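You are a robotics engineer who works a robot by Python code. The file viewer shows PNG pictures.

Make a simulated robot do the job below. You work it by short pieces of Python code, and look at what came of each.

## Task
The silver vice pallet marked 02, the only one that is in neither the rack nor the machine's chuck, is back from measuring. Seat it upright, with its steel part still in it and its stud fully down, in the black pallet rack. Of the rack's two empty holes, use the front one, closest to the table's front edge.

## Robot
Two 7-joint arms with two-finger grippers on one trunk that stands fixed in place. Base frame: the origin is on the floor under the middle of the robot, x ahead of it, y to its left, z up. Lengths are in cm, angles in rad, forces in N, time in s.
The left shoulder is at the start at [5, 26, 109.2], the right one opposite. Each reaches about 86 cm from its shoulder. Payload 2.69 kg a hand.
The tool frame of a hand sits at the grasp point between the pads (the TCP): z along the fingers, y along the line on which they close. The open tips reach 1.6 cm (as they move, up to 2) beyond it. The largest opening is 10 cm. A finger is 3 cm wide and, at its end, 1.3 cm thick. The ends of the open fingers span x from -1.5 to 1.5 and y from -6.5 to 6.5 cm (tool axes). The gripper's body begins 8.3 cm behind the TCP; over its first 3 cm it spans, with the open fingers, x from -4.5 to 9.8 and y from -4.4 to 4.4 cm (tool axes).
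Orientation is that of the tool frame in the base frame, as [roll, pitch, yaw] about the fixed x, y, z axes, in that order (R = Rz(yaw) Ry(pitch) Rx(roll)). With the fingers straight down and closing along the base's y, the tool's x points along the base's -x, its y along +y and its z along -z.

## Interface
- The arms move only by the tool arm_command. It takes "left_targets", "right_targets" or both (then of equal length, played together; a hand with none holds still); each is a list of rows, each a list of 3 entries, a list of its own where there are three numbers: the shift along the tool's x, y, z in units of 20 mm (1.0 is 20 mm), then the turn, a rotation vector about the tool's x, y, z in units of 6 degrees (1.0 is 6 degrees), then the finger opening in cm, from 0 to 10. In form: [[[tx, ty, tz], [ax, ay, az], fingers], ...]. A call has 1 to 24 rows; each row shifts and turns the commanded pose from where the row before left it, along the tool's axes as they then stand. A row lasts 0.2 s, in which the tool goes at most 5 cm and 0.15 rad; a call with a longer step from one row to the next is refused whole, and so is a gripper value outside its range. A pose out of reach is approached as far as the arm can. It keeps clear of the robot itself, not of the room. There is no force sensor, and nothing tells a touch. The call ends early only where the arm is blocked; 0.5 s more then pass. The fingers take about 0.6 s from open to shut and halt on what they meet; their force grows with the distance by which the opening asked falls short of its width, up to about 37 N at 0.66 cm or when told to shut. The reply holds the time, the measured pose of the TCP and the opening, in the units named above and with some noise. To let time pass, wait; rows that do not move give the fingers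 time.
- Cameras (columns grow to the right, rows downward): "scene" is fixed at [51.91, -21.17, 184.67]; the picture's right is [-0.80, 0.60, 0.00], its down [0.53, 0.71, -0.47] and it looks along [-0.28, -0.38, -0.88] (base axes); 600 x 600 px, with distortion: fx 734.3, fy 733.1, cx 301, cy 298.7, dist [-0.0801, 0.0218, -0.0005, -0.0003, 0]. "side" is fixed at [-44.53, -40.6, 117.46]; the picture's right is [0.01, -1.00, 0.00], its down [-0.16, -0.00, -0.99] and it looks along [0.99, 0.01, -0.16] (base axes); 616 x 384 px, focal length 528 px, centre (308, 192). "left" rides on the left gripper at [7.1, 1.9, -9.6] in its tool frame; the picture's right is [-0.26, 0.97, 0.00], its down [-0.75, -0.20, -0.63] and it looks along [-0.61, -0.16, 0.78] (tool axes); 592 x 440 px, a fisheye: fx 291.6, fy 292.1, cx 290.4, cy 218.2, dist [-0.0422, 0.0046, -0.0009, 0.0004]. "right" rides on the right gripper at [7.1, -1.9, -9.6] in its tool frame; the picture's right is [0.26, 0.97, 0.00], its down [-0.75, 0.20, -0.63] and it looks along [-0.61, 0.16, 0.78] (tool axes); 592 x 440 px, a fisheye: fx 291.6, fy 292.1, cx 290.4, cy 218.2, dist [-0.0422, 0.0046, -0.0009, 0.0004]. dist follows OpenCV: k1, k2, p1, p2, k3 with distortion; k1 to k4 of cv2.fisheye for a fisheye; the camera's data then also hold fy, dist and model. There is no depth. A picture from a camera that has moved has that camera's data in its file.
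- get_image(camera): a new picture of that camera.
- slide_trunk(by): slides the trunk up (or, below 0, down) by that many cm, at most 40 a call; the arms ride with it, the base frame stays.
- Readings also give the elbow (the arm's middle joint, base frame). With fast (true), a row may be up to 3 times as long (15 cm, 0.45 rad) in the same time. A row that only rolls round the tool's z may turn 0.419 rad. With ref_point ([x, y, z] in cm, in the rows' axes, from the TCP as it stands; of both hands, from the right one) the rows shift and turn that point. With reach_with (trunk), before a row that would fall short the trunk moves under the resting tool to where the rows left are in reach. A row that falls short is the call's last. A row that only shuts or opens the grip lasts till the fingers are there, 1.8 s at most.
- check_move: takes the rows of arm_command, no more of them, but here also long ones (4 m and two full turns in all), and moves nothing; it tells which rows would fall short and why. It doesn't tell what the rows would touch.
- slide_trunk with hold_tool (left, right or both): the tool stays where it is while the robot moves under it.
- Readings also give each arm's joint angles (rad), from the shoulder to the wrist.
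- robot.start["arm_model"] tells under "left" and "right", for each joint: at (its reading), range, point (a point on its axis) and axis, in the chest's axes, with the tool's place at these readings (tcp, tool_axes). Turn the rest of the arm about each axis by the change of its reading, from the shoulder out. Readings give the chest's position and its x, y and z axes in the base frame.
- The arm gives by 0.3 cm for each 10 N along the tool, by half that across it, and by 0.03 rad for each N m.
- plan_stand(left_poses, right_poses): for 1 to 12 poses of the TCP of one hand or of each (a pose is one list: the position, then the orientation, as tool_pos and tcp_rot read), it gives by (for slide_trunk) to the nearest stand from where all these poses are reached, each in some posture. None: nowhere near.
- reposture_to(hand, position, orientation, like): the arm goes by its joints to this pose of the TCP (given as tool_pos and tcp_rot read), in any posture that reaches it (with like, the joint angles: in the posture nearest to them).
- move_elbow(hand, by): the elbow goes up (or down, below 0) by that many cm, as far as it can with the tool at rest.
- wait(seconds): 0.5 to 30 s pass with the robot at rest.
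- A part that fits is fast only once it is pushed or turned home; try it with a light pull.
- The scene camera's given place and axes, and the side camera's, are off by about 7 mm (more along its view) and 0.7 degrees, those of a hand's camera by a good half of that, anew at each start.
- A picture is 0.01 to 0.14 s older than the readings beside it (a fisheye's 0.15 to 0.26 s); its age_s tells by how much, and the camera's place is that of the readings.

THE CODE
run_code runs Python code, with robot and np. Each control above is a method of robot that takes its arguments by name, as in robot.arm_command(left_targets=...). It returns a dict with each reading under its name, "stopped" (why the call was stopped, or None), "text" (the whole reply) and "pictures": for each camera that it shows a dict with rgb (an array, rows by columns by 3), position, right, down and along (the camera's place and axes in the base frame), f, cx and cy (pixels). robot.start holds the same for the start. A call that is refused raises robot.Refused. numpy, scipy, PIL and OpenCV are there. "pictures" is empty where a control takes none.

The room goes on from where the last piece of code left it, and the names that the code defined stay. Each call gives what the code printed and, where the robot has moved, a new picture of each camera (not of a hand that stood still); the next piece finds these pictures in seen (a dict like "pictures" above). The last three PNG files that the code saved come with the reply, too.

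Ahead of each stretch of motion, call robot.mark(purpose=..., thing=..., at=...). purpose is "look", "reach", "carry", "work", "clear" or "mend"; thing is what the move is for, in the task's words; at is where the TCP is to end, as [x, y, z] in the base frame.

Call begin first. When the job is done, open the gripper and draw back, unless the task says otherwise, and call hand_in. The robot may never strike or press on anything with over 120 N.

Request:
begin()

```text
The code runs in /workdir/runs/start0.
t: 0.0
left_tool_pos: [44.42, -3.2, 118.72]
left_tcp_rot: [-3.141, 0.0, -3.138]
left_opening: 9.99
left_joint angles: [2.084, -0.007, -1.34, 1.101, -1.178, 1.977, -1.89]
left_elbow: [33.49, 23.79, 125.86]
right_tool_pos: [27.15, -35.28, 120.07]
right_tcp_rot: [3.141, 0.001, -3.139]
right_opening: 10.0
right_joint angles: [0.145, 2.133, 0.614, 1.96, -0.698, 1.934, -2.438]
right_elbow: [3.98, -53.16, 127.95]
trunk travel left (down, up): [-15.0, 17.3]
chest position: [-0.06, -0.01, 109.12]
chest axes: [[1.0, 0.0002, 0.0], [-0.0002, 1.0, 0.0], [0.0, 0.0, 1.0]]
at 0 s; pictures: scene, right, left, side
```

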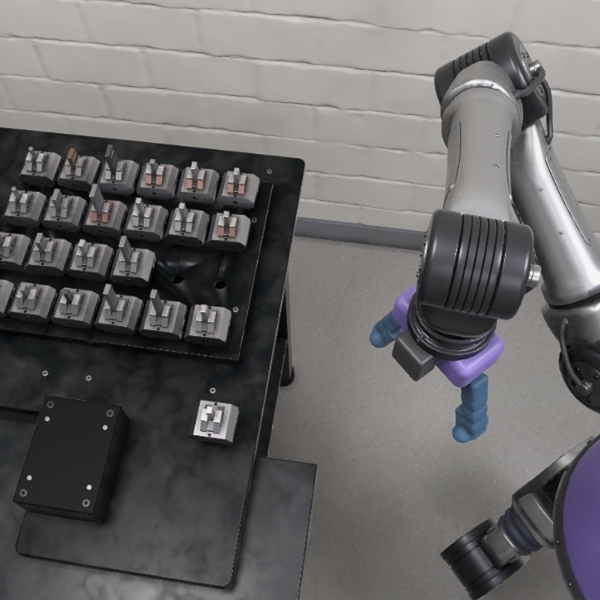

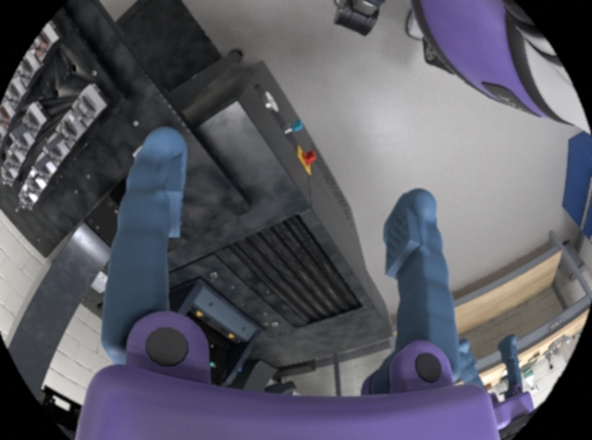

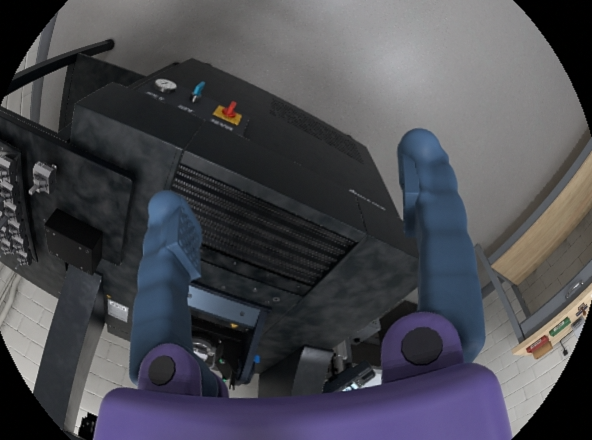

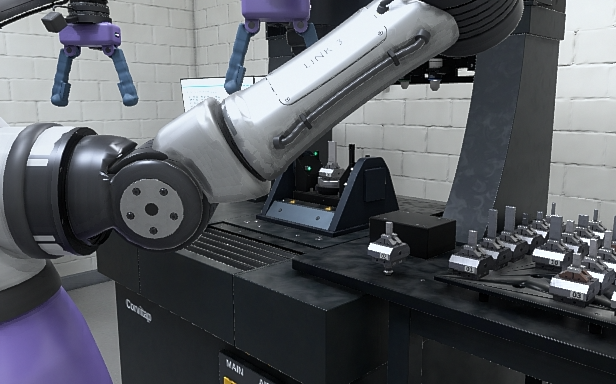

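```python
import numpy as np, cv2
from PIL import Image
S=robot.start
print(S.keys())
for k,p in S['pictures'].items():
    print(k,{a:b for a,b in p.items() if a!='rgb'})
print(S['arm_model'])
def crop(p,x0,y0,x1,y1,s,name,gamma=1.0):
    im=p['rgb'] if isinstance(p,dict) else p
    c=im[y0:y1,x0:x1]
    c=cv2.resize(c,None,fx=s,fy=s,interpolation=cv2.INTER_CUBIC)
    if gamma!=1: c=(255*(c/255.)**gamma).astype(np.uint8)
    Image.fromarray(c).save(name)
crop(S['pictures']['scene'],120,230,300,470,5,'a.png',0.7)
crop(S['pictures']['side'],340,190,616,330,4,'b.png',0.7)
```

```text
dict_keys(['stopped', 'text', 't', 'left_tool_pos', 'left_tcp_rot', 'left_opening', 'left_joint angles', 'left_elbow', 'right_tool_pos', 'right_tcp_rot', 'right_opening', 'right_joint angles', 'right_elbow', 'trunk travel left (down, up)', 'chest position', 'chest axes', 'pictures', 'arm_model'])
scene {'position': array([ 51.91, -21.17, 184.67]), 'right': array([-0.801 ,  0.5987,  0.    ]), 'down': array([ 0.5285,  0.707 , -0.4699]), 'along': array([-0.2813, -0.3764, -0.8827]), 'f': 734.3, 'cx': 301.0, 'cy': 298.7, 'fy': 733.1, 'dist': array([-0.0801,  0.0218, -0.0005, -0.0003,  0.    ]), 'model': 'radial', 'age_s': 0.074}
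right {'position': array([ 20.03, -37.04, 129.59]), 'right': array([-2.602e-01,  9.655e-01,  5.000e-04]), 'down': array([0.7505, 0.2019, 0.6293]), 'along': array([ 0.6076,  0.1641, -0.7771]), 'f': 291.6, 'cx': 290.4, 'cy': 218.2, 'fy': 292.1, 'dist': array([-0.0422,  0.0046, -0.0009,  0.0004]), 'model': 'fisheye', 'age_s': 0.164}
left {'position': array([ 37.39,  -1.42, 128.3 ]), 'right': array([ 2.565e-01,  9.665e-01, -5.000e-04]), 'down': array([ 0.7507, -0.1988,  0.63  ]), 'along': array([ 0.6088, -0.162 , -0.7766]), 'f': 291.6, 'cx': 290.4, 'cy': 218.2, 'fy': 292.1, 'dist': array([-0.0422,  0.0046, -0.0009,  0.0004]), 'model': 'fisheye', 'age_s': 0.204}
side {'position': array([-44.53, -40.6 , 117.46]), 'right': array([ 0.0073, -1.    ,  0.    ]), 'down': array([-0.1641, -0.0012, -0.9864]), 'along': array([ 0.9864,  0.0072, -0.1641]), 'f': 527.5, 'cx': 308.0, 'cy': 192.0, 'age_s': 0.055}
{'left': {'at': [2.08445, -0.00681, -1.34094, 1.10148, -1.1788, 1.97816, -1.88984], 'range': [[-1.15192, 2.96706], [-0.40143, 2.56563], [-2.56563, 2.56563], [0.03491, 2.51327], [-2.86234, 2.86234], [-2.00713, 2.00713], [-3.00197, 3.00197]], 'point': [[5.0, 19.14, 0.0], [5.0, 26.0, 0.0], [13.62, 25.93, 4.87], [33.5, 23.83, 16.61], [38.12, 15.77, 21.36], [44.41, -3.19, 29.99], [44.41, -3.19, 24.49]], 'axis': [[0.0, -1.0, 0.0], [-0.4914, 0.0, 0.8709], [-0.8709, 0.0067, -0.4914], [0.4772, -0.2278, -0.8488], [-0.2889, 0.8715, -0.3963], [0.9493, 0.3144, -0.0007], [0.0007, 0.0004, 1.0]], 'slides': [False, False, False, False, False, False, False], 'tcp': [44.4, -3.2, 9.49], 'tool_axes': [[-1.0, -0.0008, 0.0007], [-0.0008, 1.0, -0.0004], [-0.0007, -0.0004, -1.0]]}, 'right': {'at': [0.14486, 2.13332, 0.61418, 1.96053, -0.69796, 1.93348, -2.43788], 'range': [[-1.15192, 2.96706], [-0.40143, 2.56563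], [-2.56563, 2.56563], [0.03491, 2.51327], [-2.86234, 2.86234], [-2.00713, 2.00713], [-3.00197, 3.00197]], 'point': [[5.0, -19.14, 0.0], [5.0, -26.0, 0.0], [4.24, -34.37, 5.22], [3.94, -53.3, 18.62], [11.65, -48.43, 23.68], [27.14, -35.25, 31.4], [27.14, -35.25, 25.9]], 'axis': [[0.0, -1.0, 0.0], [-0.9895, 0.0, -0.1444], [-0.077, -0.8459, 0.5278], [-0.67, 0.4359, 0.6009], [0.7122, 0.6057, 0.3548], [-0.6479, 0.7617, 0.0001], [-0.0001, 0.0, -1.0]], 'slides': [False, False, False, False, False, False, False], 'tcp': [27.14, -35.25, 10.9], 'tool_axes': [[-1.0, -0.0011, 0.0001], [-0.0011, 1.0, 0.0], [-0.0001, 0.0, -1.0]]}}
at 0 s; pictures: a.png, b.png
```

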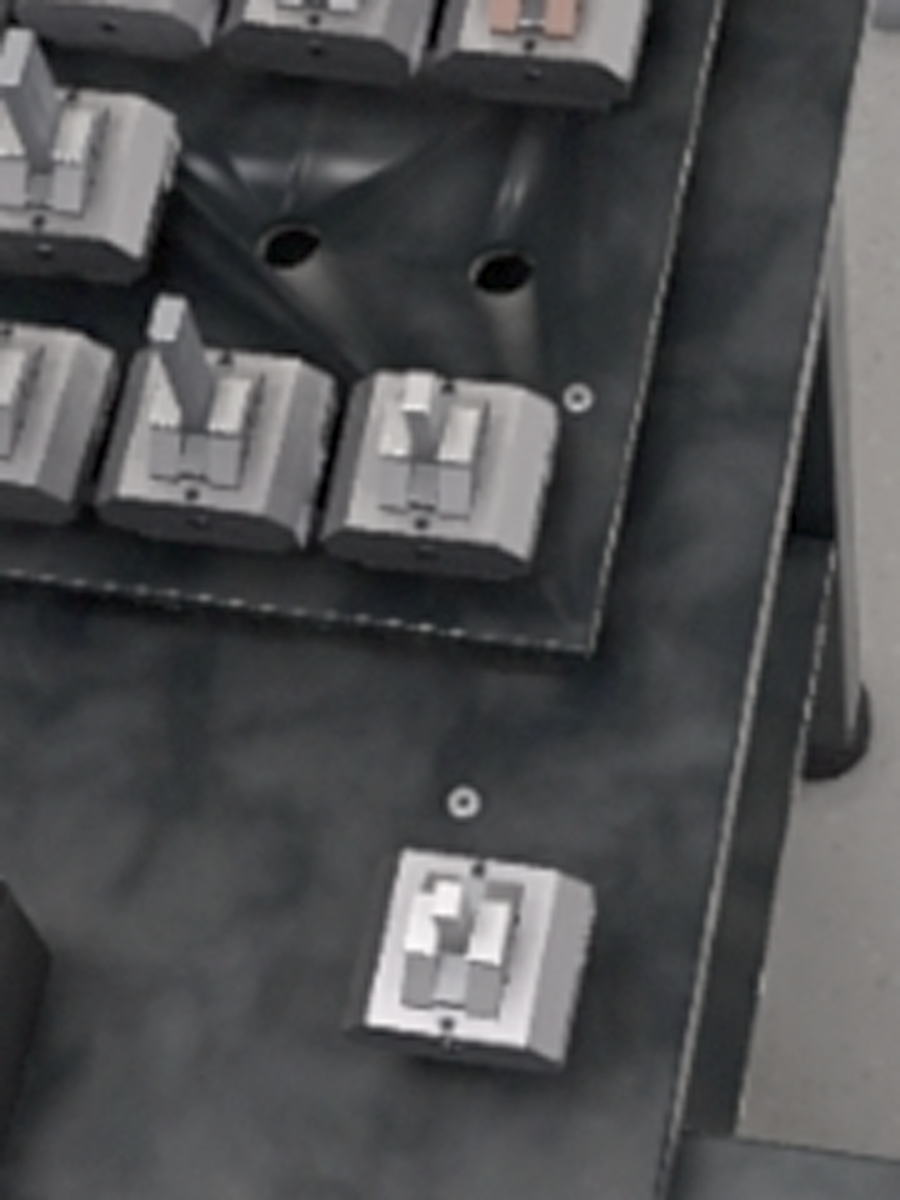

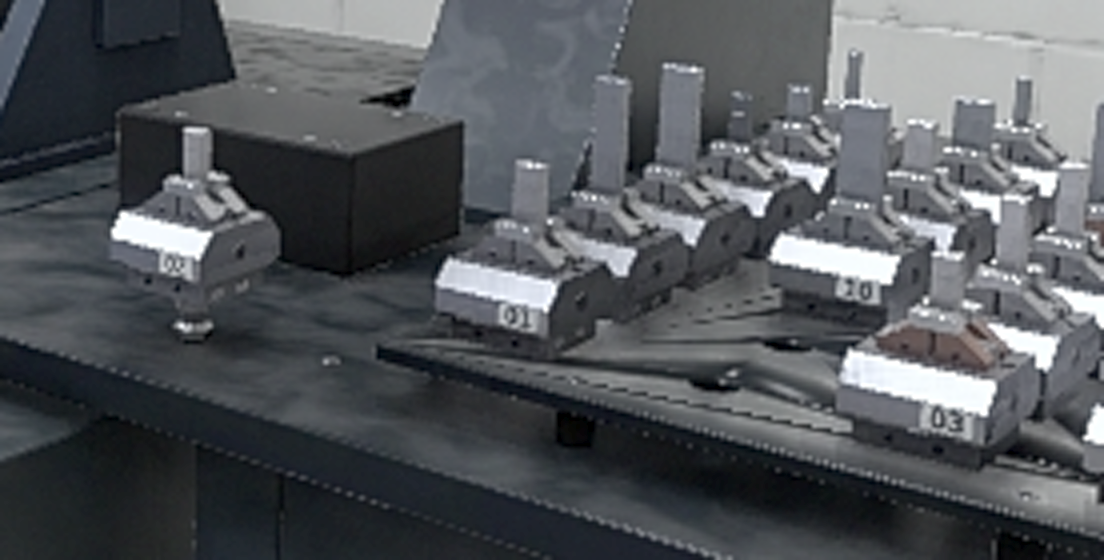

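```python
def camR(p): 
    R=np.array([p['right'],p['down'],p['along']],float)
    u,s,vt=np.linalg.svd(R); return u@vt
def K(p): return np.array([[p['f'],0,p['cx']],[0,p.get('fy',p['f']),p['cy']],[0,0,1.]])
def ray(p,uv):
    uv=np.array(uv,float).reshape(-1,1,2)
    m=p.get('model')
    if m=='fisheye': n=cv2.fisheye.undistortPoints(uv,K(p),np.array(p['dist'],float))
    elif m=='radial': n=cv2.undistortPoints(uv,K(p),np.array(p['dist'],float))
    else: n=cv2.undistortPoints(uv,K(p),np.zeros(5))
    n=n.reshape(-1,2); d=np.c_[n,np.ones(len(n))]@camR(p)
    d/=np.linalg.norm(d,axis=1)[:,None]
    return d[0] if len(d)==1 else d
def proj(p,X):
    X=np.array(X,float).reshape(-1,3); c=(X-p['position'])@camR(p).T
    m=p.get('model')
    if m=='fisheye':
        r=np.hypot(c[:,0],c[:,1]); th=np.arctan2(r,c[:,2]); k=p['dist']
        td=th*(1+k[0]*th**2+k[1]*th**4+k[2]*th**6+k[3]*th**8)
        uv=np.c_[p['f']*td*c[:,0]/np.maximum(r,1e-9)+p['cx'],p['fy']*td*c[:,1]/np.maximum(r,1e-9)+p['cy']]
    else:
        uv=cv2.projectPoints(c,np.zeros(3),np.zeros(3),K(p),np.array(p.get('dist',np.zeros(5)),float))[0].reshape(-1,2)
    return uv[0] if len(uv)==1 else uv
def tri(obs):
    A=np.zeros((3,3));b=np.zeros(3)
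    for p,uv in obs:
        d=ray(p,uv);M=np.eye(3)-np.outer(d,d);A+=M;b+=M@p['position']
    X=np.linalg.solve(A,b)
    return X,[np.round(proj(p,X)-uv,1) for p,uv in obs]
def onz(p,uv,z):
    d=ray(p,uv); 
    if d.ndim==1: return p['position']+d*(z-p['position'][2])/d[2]
    return p['position']+d*((z-p['position'][2])/d[:,2])[:,None]
def unc(x,y,x0,y0,s): return ((x+.5)/s-.5+x0,(y+.5)/s-.5+y0)
sc=S['pictures']['scene'];sd=S['pictures']['side']
A=lambda x,y:unc(x,y,120,230,5);B=lambda x,y:unc(x,y,340,190,4)
np.set_printoptions(precision=2,suppress=True)
print('part top',tri([(sc,A(447,897)),(sd,B(197,130))]))
print('hole front',tri([(sc,A(502,273)),(sd,B(718,382))]))
print('hole 2',tri([(sc,A(290,246)),(sd,B(787,344))]))
print('rack corner',tri([(sc,A(595,652)),(sd,B(379,346))]))
print('table screw',tri([(sc,A(463,802)),(sd,B(331,361))]))
print('rack screw',tri([(sc,A(577,397)),(sd,B(575,380))]))
print('01 part top',tri([(sc,A(419,388)),(sd,B(531,162))]))
print('05 part top',tri([(sc,A(166,315)),(sd,B(613,78))]))
crop(sc,180,385,250,455,12,'a.png',1)
crop(sd,360,210,420,285,12,'b.png',0.8)
crop(S['pictures']['right'],0,0,200,250,4,'c.png',0.8)
```

```text
part top (array([ 42.66, -53.16,  97.65]), [array([-2. , -3.4]), array([-2.8,  0.9])])
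hole front (array([ 29.97, -70.65,  91.02]), [array([-1.2, -3.1]), array([-3.1,  1.3])])
hole 2 (array([ 34.47, -75.12,  90.99]), [array([-1. , -2.8]), array([-2.7,  1.2])])
rack corner (array([ 34.63, -59.22,  90.82]), [array([-1.8, -3.4]), array([-3.3,  1.2])])
table screw (array([ 39.77, -58.55,  88.47]), [array([-1.7, -3.1]), array([-2.8,  0.9])])
rack screw (array([ 30.57, -65.78,  90.96]), [array([-0.9, -1.9]), array([-1.9,  0.8])])
01 part top (array([ 35.39, -65.21,  98.06]), [array([-1. , -2.3]), array([-2. ,  0.9])])
05 part top (array([ 39.98, -69.79, 100.45]), [array([-0.9, -2.4]), array([-1.9,  0.9])])
at 0 s; pictures: a.png, b.png, c.png
```

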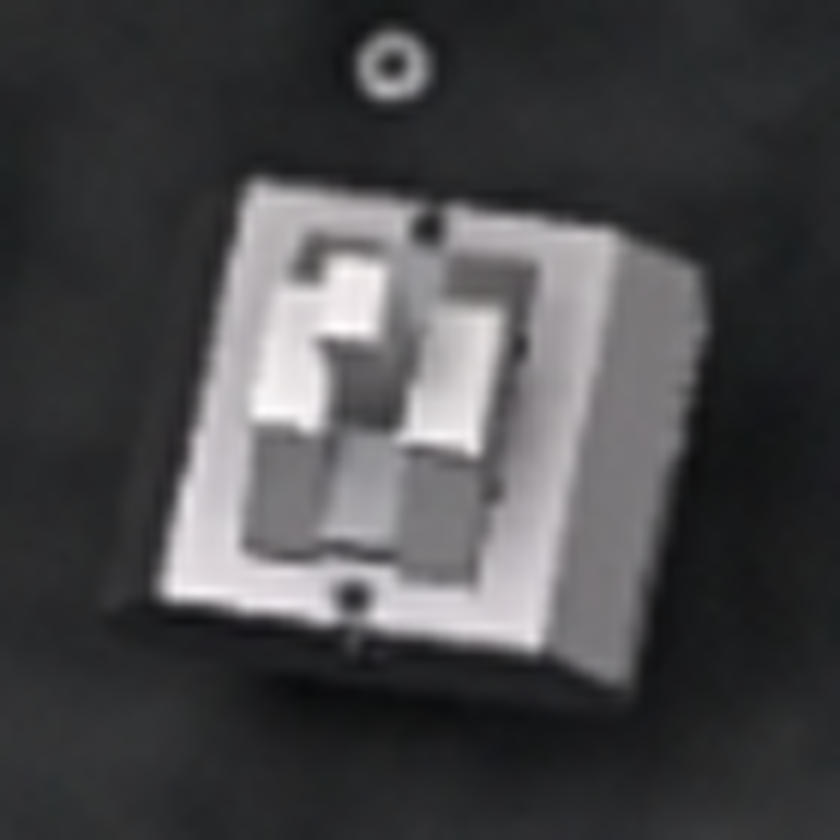

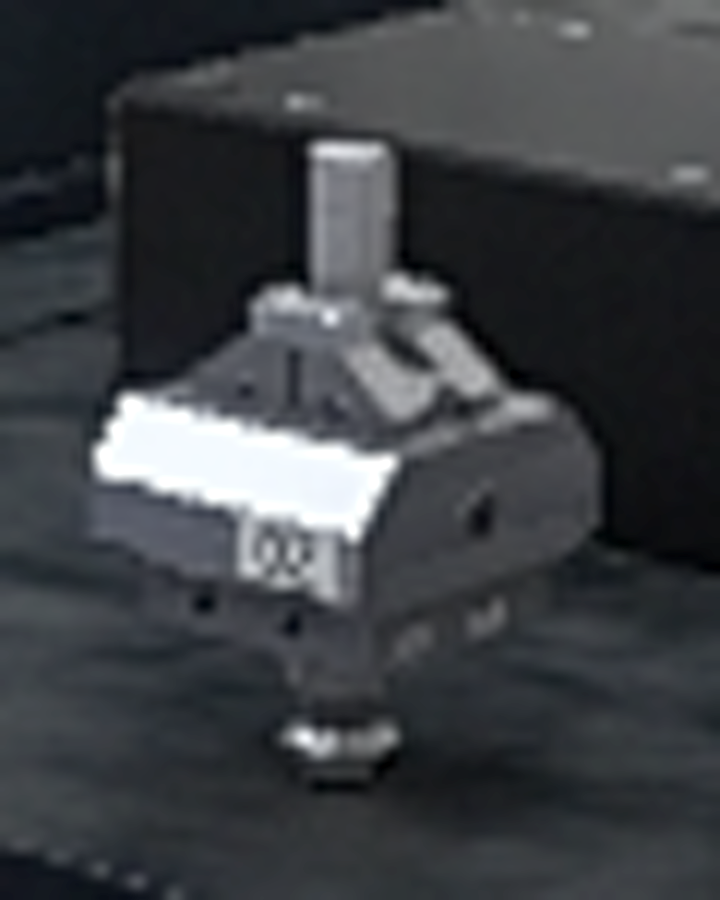

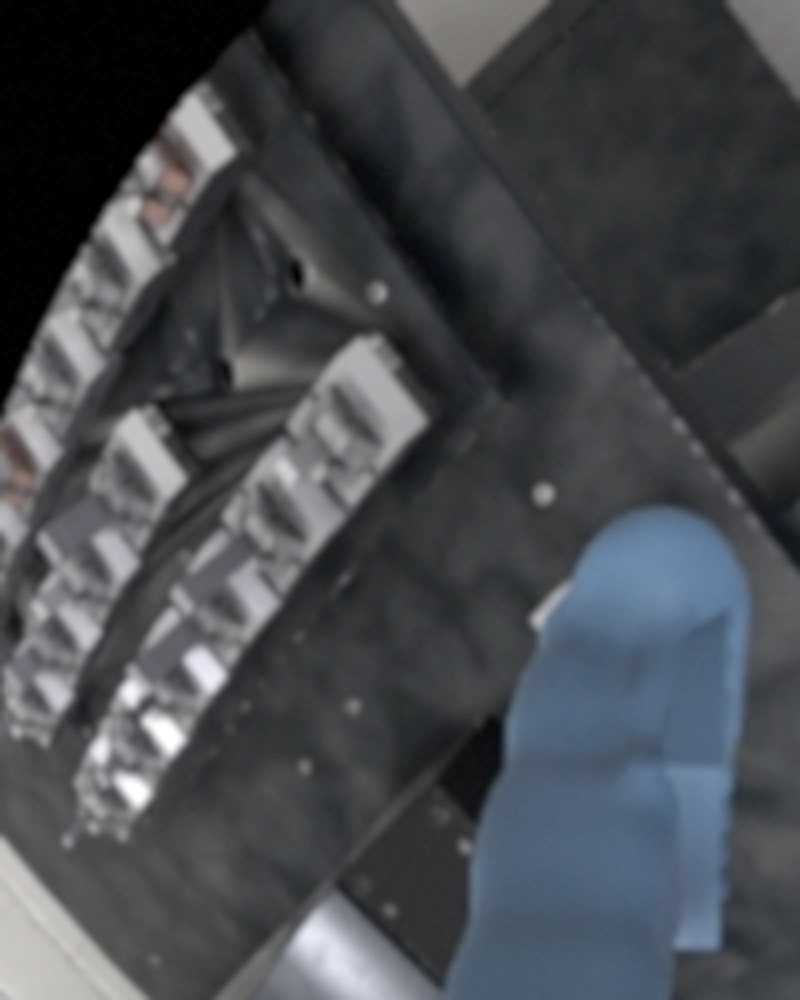

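```python
crop(sd,20,0,170,120,7,'a.png',0.8)
crop(sc,350,270,530,460,5,'b.png',0.8)
crop(S['pictures']['left'],0,100,592,440,2,'c.png',0.8)
for X in [S['left_tool_pos'],S['right_tool_pos']]:
    print(proj(sd,X),proj(sc,X))
```

```text
[87.22 96.57] [520.59 818.61]
[272.02  84.39] [421.25 375.6 ]
at 0 s; pictures: a.png, b.png, c.png
```

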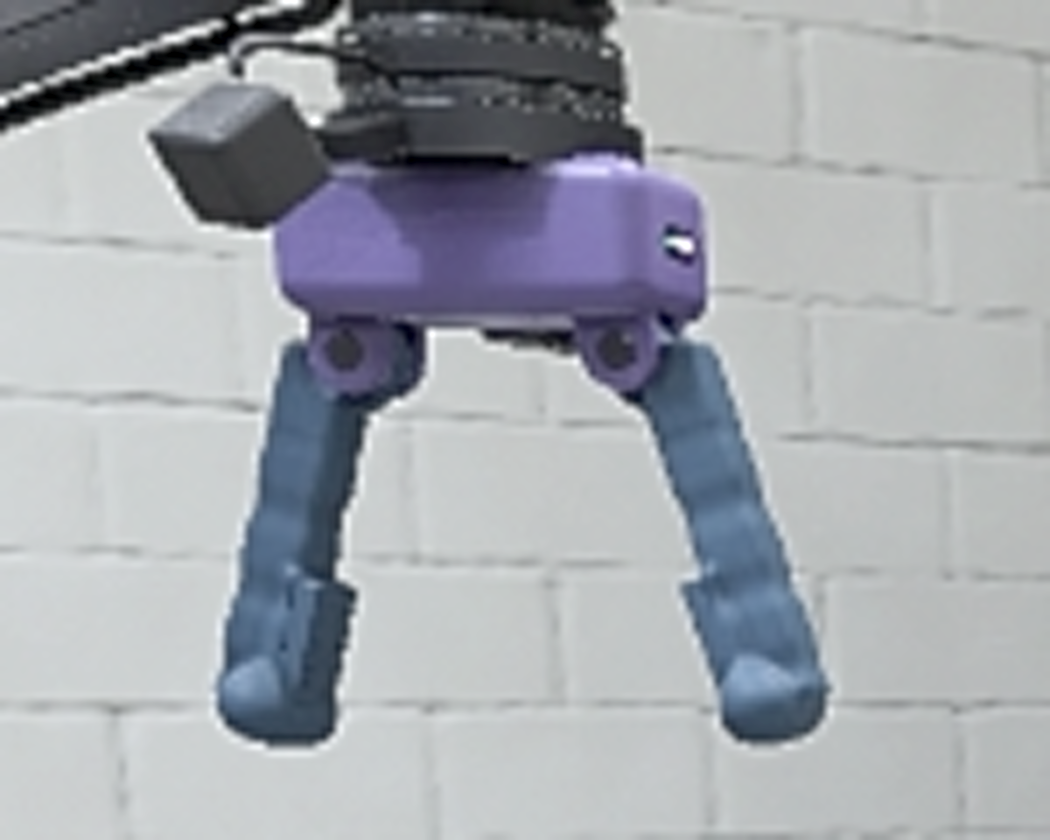

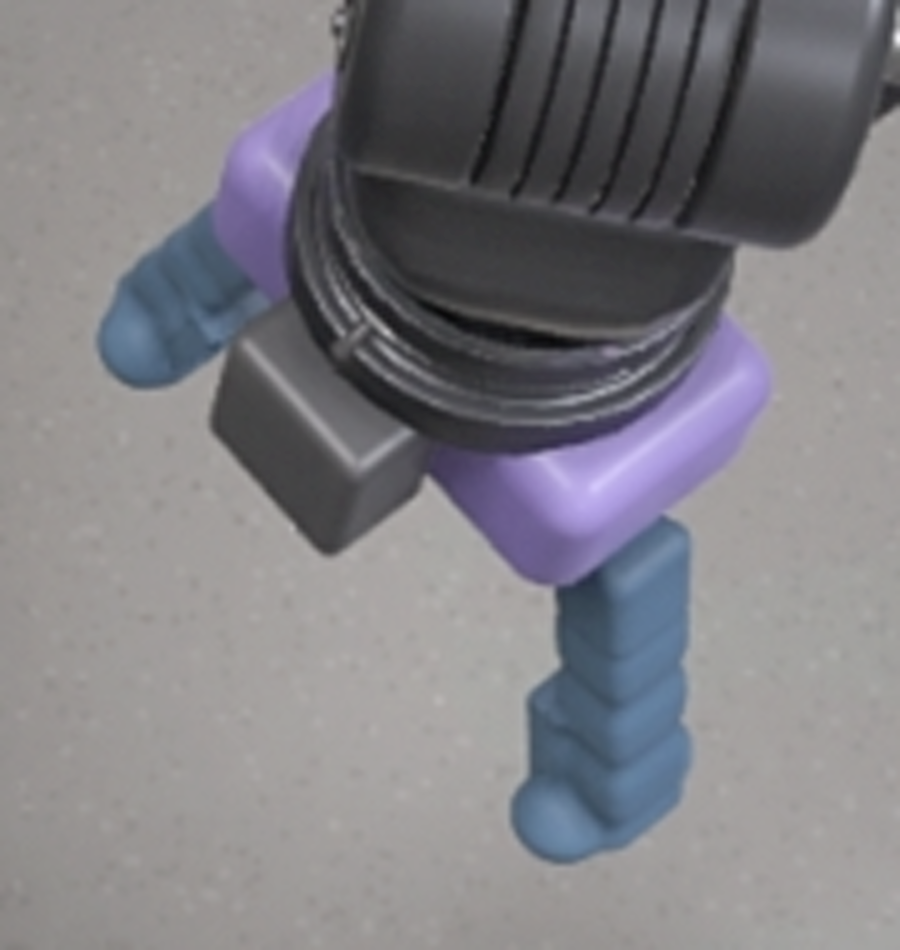

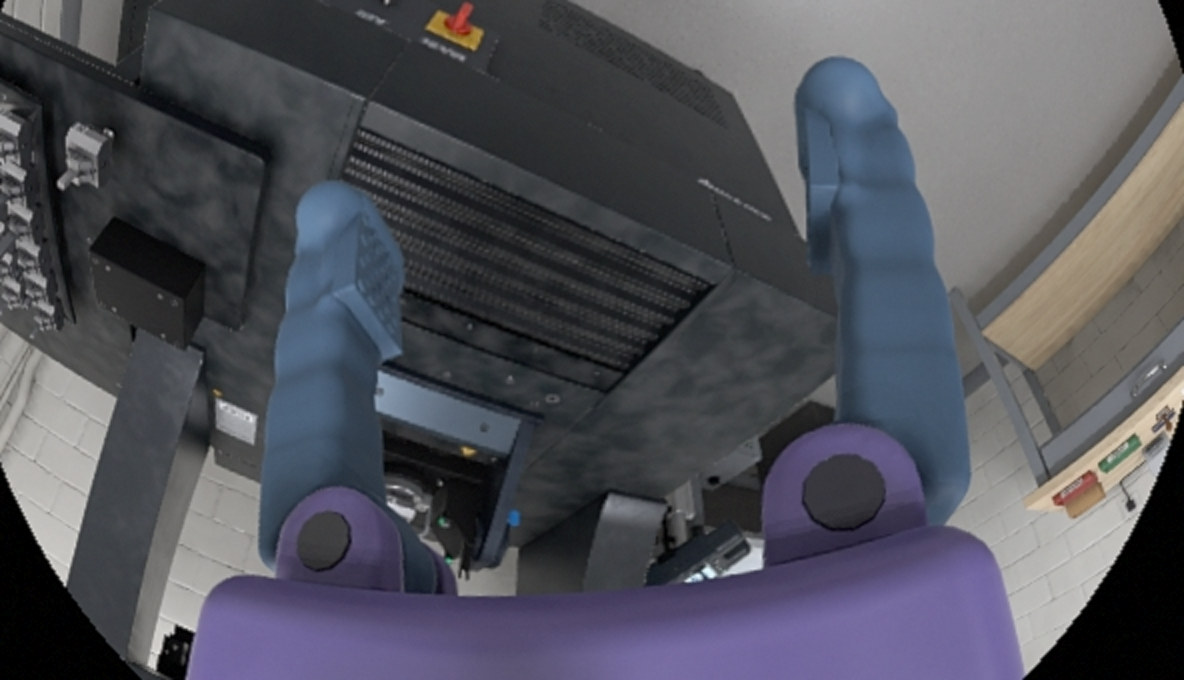

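```python
A2=lambda x,y:unc(x,y,180,385,12);B2=lambda x,y:unc(x,y,360,210,12)
pts={}
for n,a,b in [('topFR',(615,230),(400,458)),('topFL',(545,655),(125,397)),('chFR',(705,270),(358,540)),('chFL',(630,692),(92,468)),('topBR',(250,180),(560,402)),('part',(352,295),(350,148))]:
    pts[n],r=tri([(sc,A2(*a)),(sd,B2(*b))]);print(n,pts[n],r)
zt=np.mean([pts[k][2] for k in('topFR','topFL','topBR')])
c=onz(sc,[A2(250,180),A2(615,230),A2(545,655),A2(160,598)],zt);print(c,c.mean(0))
for i in range(4):
    d=c[(i+1)%4]-c[i];print(np.linalg.norm(d),np.degrees(np.arctan2(d[1],d[0])))
def onvert(p,uv,xy):
    d=ray(p,uv);t=(np.array(xy[:2])-p['position'][:2])@d[:2]/(d[:2]@d[:2]);return p['position']+t*d
for n,b,xy in [('top',(400,458),pts['topFR']),('ch',(358,540),pts['chFR']),('bot',(358,610),pts['chFR']),('base',(375,655),pts['chFR']+[1,0,0]),('stud',(340,778),pts['part']),('bulge',(340,738),pts['part']),('part',(350,148),pts['part']),('jaw',(350,300),pts['part'])]:
    print(n,onvert(sd,B2(*b),xy))
print('table edge',onz(sc,[(304,165),(234,585)],88.4))
print('rack edge',onz(sc,[(273,183),(239,360),(0,331)],90.9))
crop(sd,435,215,616,320,6,'a.png',0.8)
crop(sc,0,130,310,380,4,'b.png',0.8)
```

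```text
topFR [ 39.58 -53.43  94.03] [array([-2.1, -3.5]), array([-3.1,  1. ])]
topFL [ 42.89 -49.98  94.  ] [array([-2.4, -3.8]), array([-3.3,  1. ])]
chFR [ 38.93 -52.79  93.06] [array([-2.1, -3.4]), array([-3.1,  1. ])]
chFL [ 42.3  -49.42  93.12] [array([-2.7, -4.1]), array([-3.6,  1. ])]
topBR [ 42.46 -56.19  94.07] [array([-1.7, -3.1]), array([-2.6,  0.9])]
part [ 42.68 -53.14  97.69] [array([-2. , -3.4]), array([-2.8,  0.9])]
[[ 42.51 -55.71  94.04]
 [ 39.64 -52.86  94.04]
 [ 42.93 -49.36  94.04]
 [ 45.88 -52.33  94.04]] [ 42.74 -52.56  94.04]
4.044708568294411 135.19771424306512
4.806068375998081 46.76860254133606
4.181885901101367 -45.201188263428214
4.775150360203462 -134.8661632307025
top [ 39.5  -53.92  94.22]
ch [ 38.85 -53.28  93.25]
bot [ 38.85 -53.3   92.27]
base [ 39.79 -53.7   91.34]
stud [ 42.6  -53.68  88.64]
bulge [ 42.6  -53.67  89.24]
part [ 42.61 -53.59  97.86]
jaw [ 42.61 -53.65  95.67]
table edge [[  5.85 -81.97  88.4 ]
 [ 52.08 -34.85  88.4 ]]
rack edge [[ 13.14 -80.45  90.9 ]
 [ 34.69 -58.58  90.9 ]
 [ 59.69 -82.74  90.9 ]]
at 0 s; pictures: a.png, b.png
```

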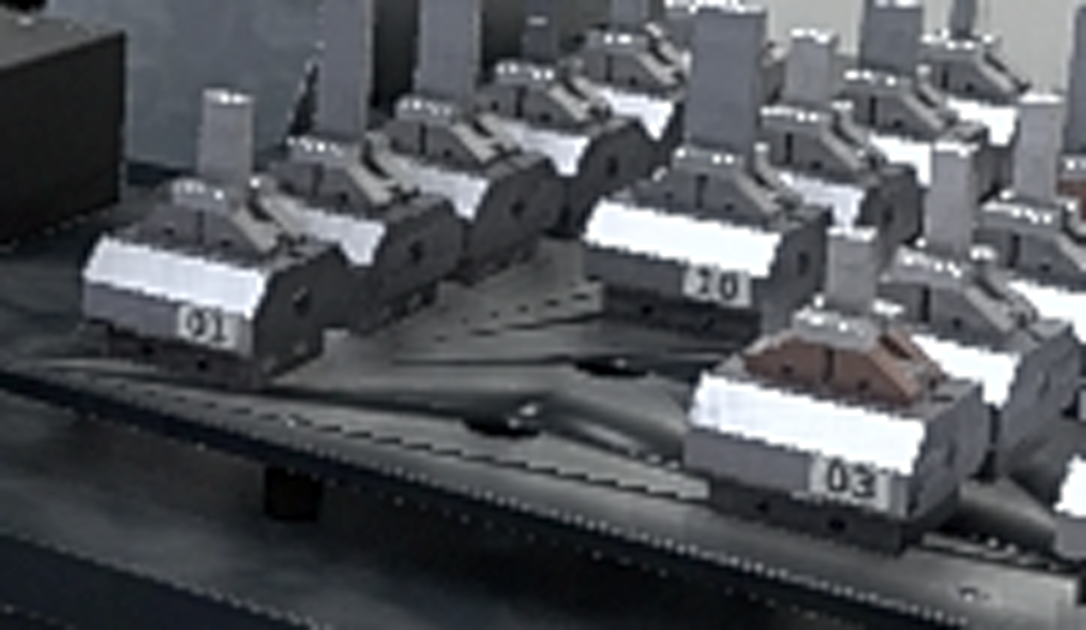

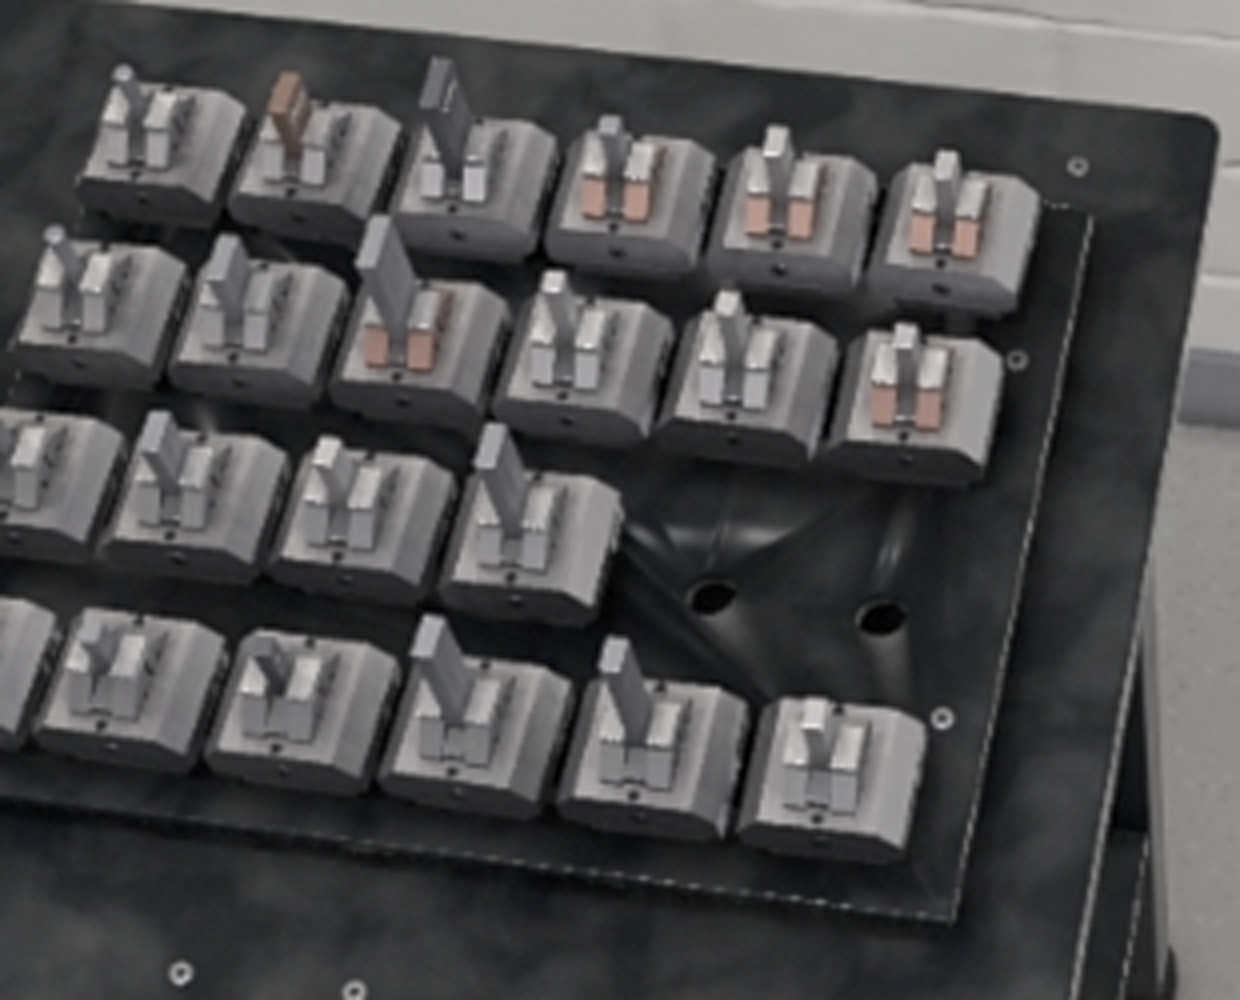

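```python
from scipy.spatial.transform import Rotation as Rot, Slerp
def Rof(rpy): return Rot.from_euler('xyz',rpy).as_matrix()
def Rdown(yaw_deg): return Rof([np.pi,0,np.radians(yaw_deg)])
cmd={'p':np.array(S['right_tool_pos'],float),'R':Rof(S['right_tcp_rot']),'g':10.0}
def rows_from(poses,start=None):
    st=start or cmd; p,R=st['p'].copy(),st['R'].copy(); rows=[]
    for q,Q,g in poses:
        t=R.T@(np.array(q)-p)/2.0; a=Rot.from_matrix(R.T@Q).as_rotvec()/np.radians(6)
        rows.append([[float(v) for v in t],[float(v) for v in a],float(g)]); p,R=np.array(q,float),Q
    return rows
def smooth(n): 
    u=np.arange(1,n+1)/n; return (1-np.cos(np.pi*u))/2
def bez(ctrl,s):
    c=[np.array(x,float) for x in ctrl]
    while len(c)>1: c=[(1-s)*a+s*b for a,b in zip(c[:-1],c[1:])]
    return c[0]
def path(ctrl,Q,g,n):
    sl=Slerp([0,1],Rot.from_matrix([cmd['R'],Q]))
    return [(bez([cmd['p']]+list(ctrl),s),sl(min(s,1)).as_matrix(),cmd['g']+(g-cmd['g'])*s) for s in smooth(n)]
log=[]
def go(poses):
    r=robot.arm_command(right_targets=rows_from(poses))
    cmd['p'],cmd['R'],cmd['g']=np.array(poses[-1][0],float),poses[-1][1],poses[-1][2]
    log.append(r)
    print('stopped',r['stopped']);print(r['text'])
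    print('pos err',np.array(r['right_tool_pos'])-cmd['p'],'rot err deg',np.degrees(Rot.from_matrix(Rof(r['right_tcp_rot'])@cmd['R'].T).as_rotvec()))
    return r
Rg=Rdown(135.5)
print(Rg)
ps=[([42.7,-53,105],Rg,7.5),([42.7,-53,93.8],Rg,7.5),([42.7,-53,104],Rg,7.5),([30,-70.6,104],Rg,7.5),([30,-70.6,93.5],Rg,7.5)]
print(robot.check_move(right_targets=rows_from(ps))['text'])
# noise of readings and pictures
for i in range(3):
    r=robot.get_image(camera='right');print(r.keys(),r['pictures']['right']['position'],r['text'][:300])
```

```text
[[-0.71  0.7   0.  ]
 [ 0.7   0.71  0.  ]
 [-0.    0.   -1.  ]]
every row is in reach
dict_keys(['stopped', 'text', 'taken', 'pictures']) [ 20.03 -37.04 129.59] taken
dict_keys(['stopped', 'text', 'taken', 'pictures']) [ 20.03 -37.04 129.59] taken
dict_keys(['stopped', 'text', 'taken', 'pictures']) [ 20.03 -37.04 129.59] taken
at 0 s; pictures: scene, side
```

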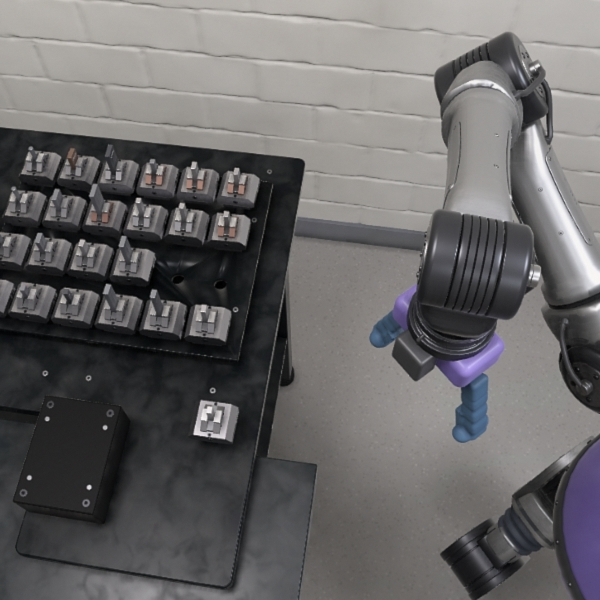

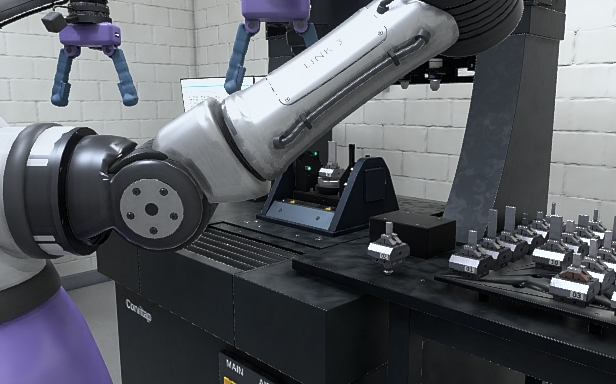

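```python
def avg(cam,n=6):
    ps=[robot.get_image(camera=cam)['pictures'][cam] for i in range(n)]
    p=dict(ps[-1]); p['f32']=np.mean([q['rgb'].astype(np.float32) for q in ps],0); p['rgb']=np.clip(p['f32']+.5,0,255).astype(np.uint8); return p
V={}
V[0]={c:avg(c) for c in('scene','side','right','left')}; V[0]['r']=S
robot.mark(purpose='reach',thing='silver vice pallet 02',at=[42.7,-53.0,93.8])
r=go(path([[40.5,-50.5,115],[42.7,-53.0,104.0]],Rg,7.5,13))
V[1]={c:avg(c) for c in('scene','side','right')}; V[1]['r']=r
crop(V[1]['right'],0,0,592,440,2,'a.png',0.8)
```

```text
stopped None
t: 3.2
left_tool_pos: [44.42, -3.2, 118.72]
left_tcp_rot: [-3.141, 0.0, -3.138]
left_opening: 9.99
left_joint angles: [2.082, -0.005, -1.342, 1.105, -1.18, 1.976, -1.888]
left_elbow: [33.65, 24.21, 125.92]
right_tool_pos: [42.67, -53.0, 103.92]
right_tcp_rot: [-3.14, 0.005, 2.363]
right_opening: 7.45
right_joint angles: [-0.227, 2.073, 0.222, 1.58, -1.087, 1.534, -2.25]
right_elbow: [10.41, -54.79, 124.59]
right joints allow a turn about the tool's z of: [5.585, -0.698]
trunk travel left (down, up): [-15.0, 17.3]
chest position: [0.04, 0.07, 109.29]
chest axes: [[1.0, 0.0, -0.0001], [0.0, 1.0, 0.0], [0.0001, 0.0, 1.0]]
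pos err [-0.03  0.   -0.08] rot err deg [-0.27 -0.14 -0.11]
at 3 s; pictures: scene, right, side, a.png
```

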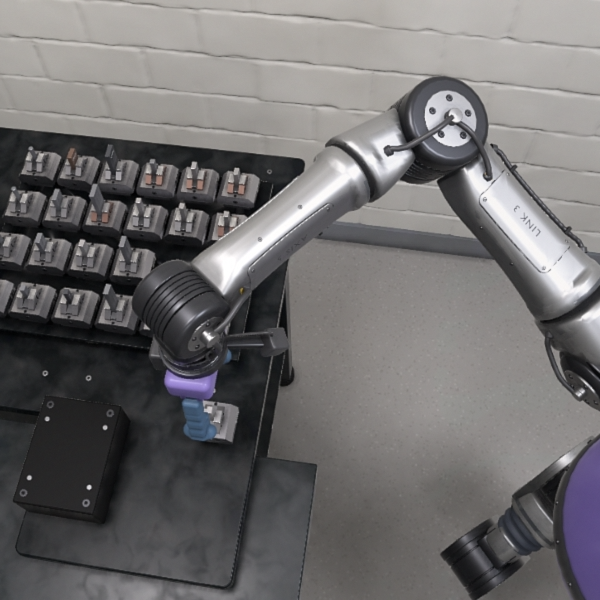

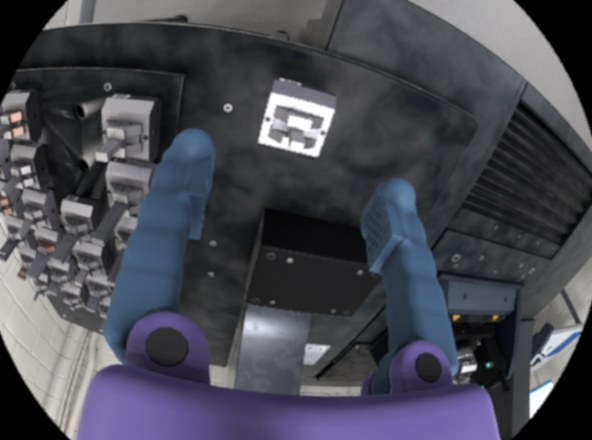

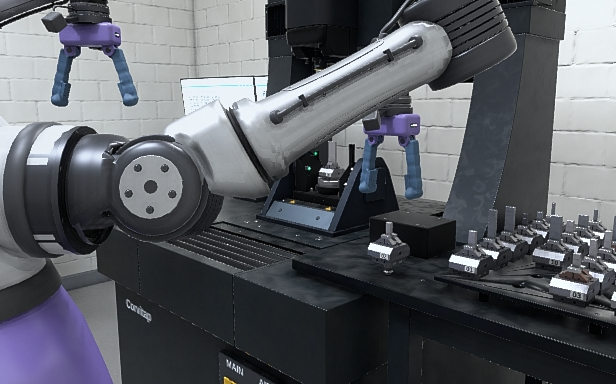

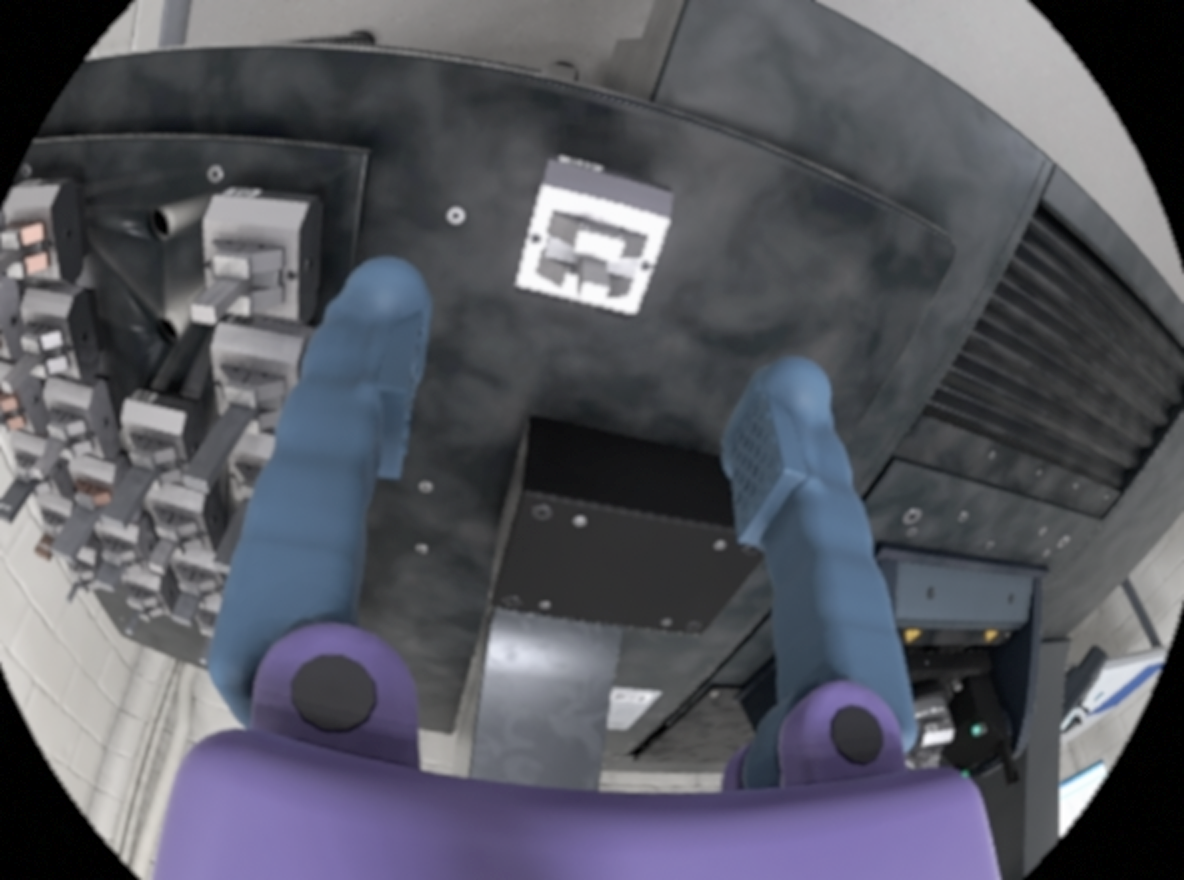

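```python
def gcrop(p,x0,y0,x1,y1,s,name,gamma=1.0,step=10,marks=None,lines=None):
    im=p['f32'] if 'f32' in p else p['rgb'].astype(np.float32)
    c=cv2.resize(im[y0:y1,x0:x1],None,fx=s,fy=s,interpolation=cv2.INTER_CUBIC)
    c=np.ascontiguousarray((255*(np.clip(c,0,255)/255.)**gamma).astype(np.uint8))
    T=lambda u,v:(int(round((u-x0+.5)*s-.5)),int(round((v-y0+.5)*s-.5)))
    if step:
        for x in range((x0//step+1)*step,x1,step):
            X=T(x,0)[0];cv2.line(c,(X,0),(X,8),(255,255,0),1);cv2.putText(c,str(x),(X-12,20),0,0.4,(255,255,0),1)
        for y in range((y0//step+1)*step,y1,step):
            Y=T(0,y)[1];cv2.line(c,(0,Y),(8,Y),(255,255,0),1);cv2.putText(c,str(y),(10,Y+4),0,0.4,(255,255,0),1)
    for m in (marks if marks is not None else []):
        cv2.drawMarker(c,T(*m),(255,0,0),cv2.MARKER_CROSS,9,1)
    for L in (lines or []):
        cv2.polylines(c,[np.array([T(*m) for m in L],np.int32)],False,(0,255,0),1,cv2.LINE_AA)
    Image.fromarray(c).save(name)
gcrop(V[1]['right'],245,65,350,170,9,'a.png',1.0)
gcrop(V[1]['right'],0,60,200,210,6,'b.png',0.7)
gcrop(V[0]['left'],0,130,140,300,6,'c.png',0.7)
```

```text
at 3 s; pictures: a.png, b.png, c.png
```

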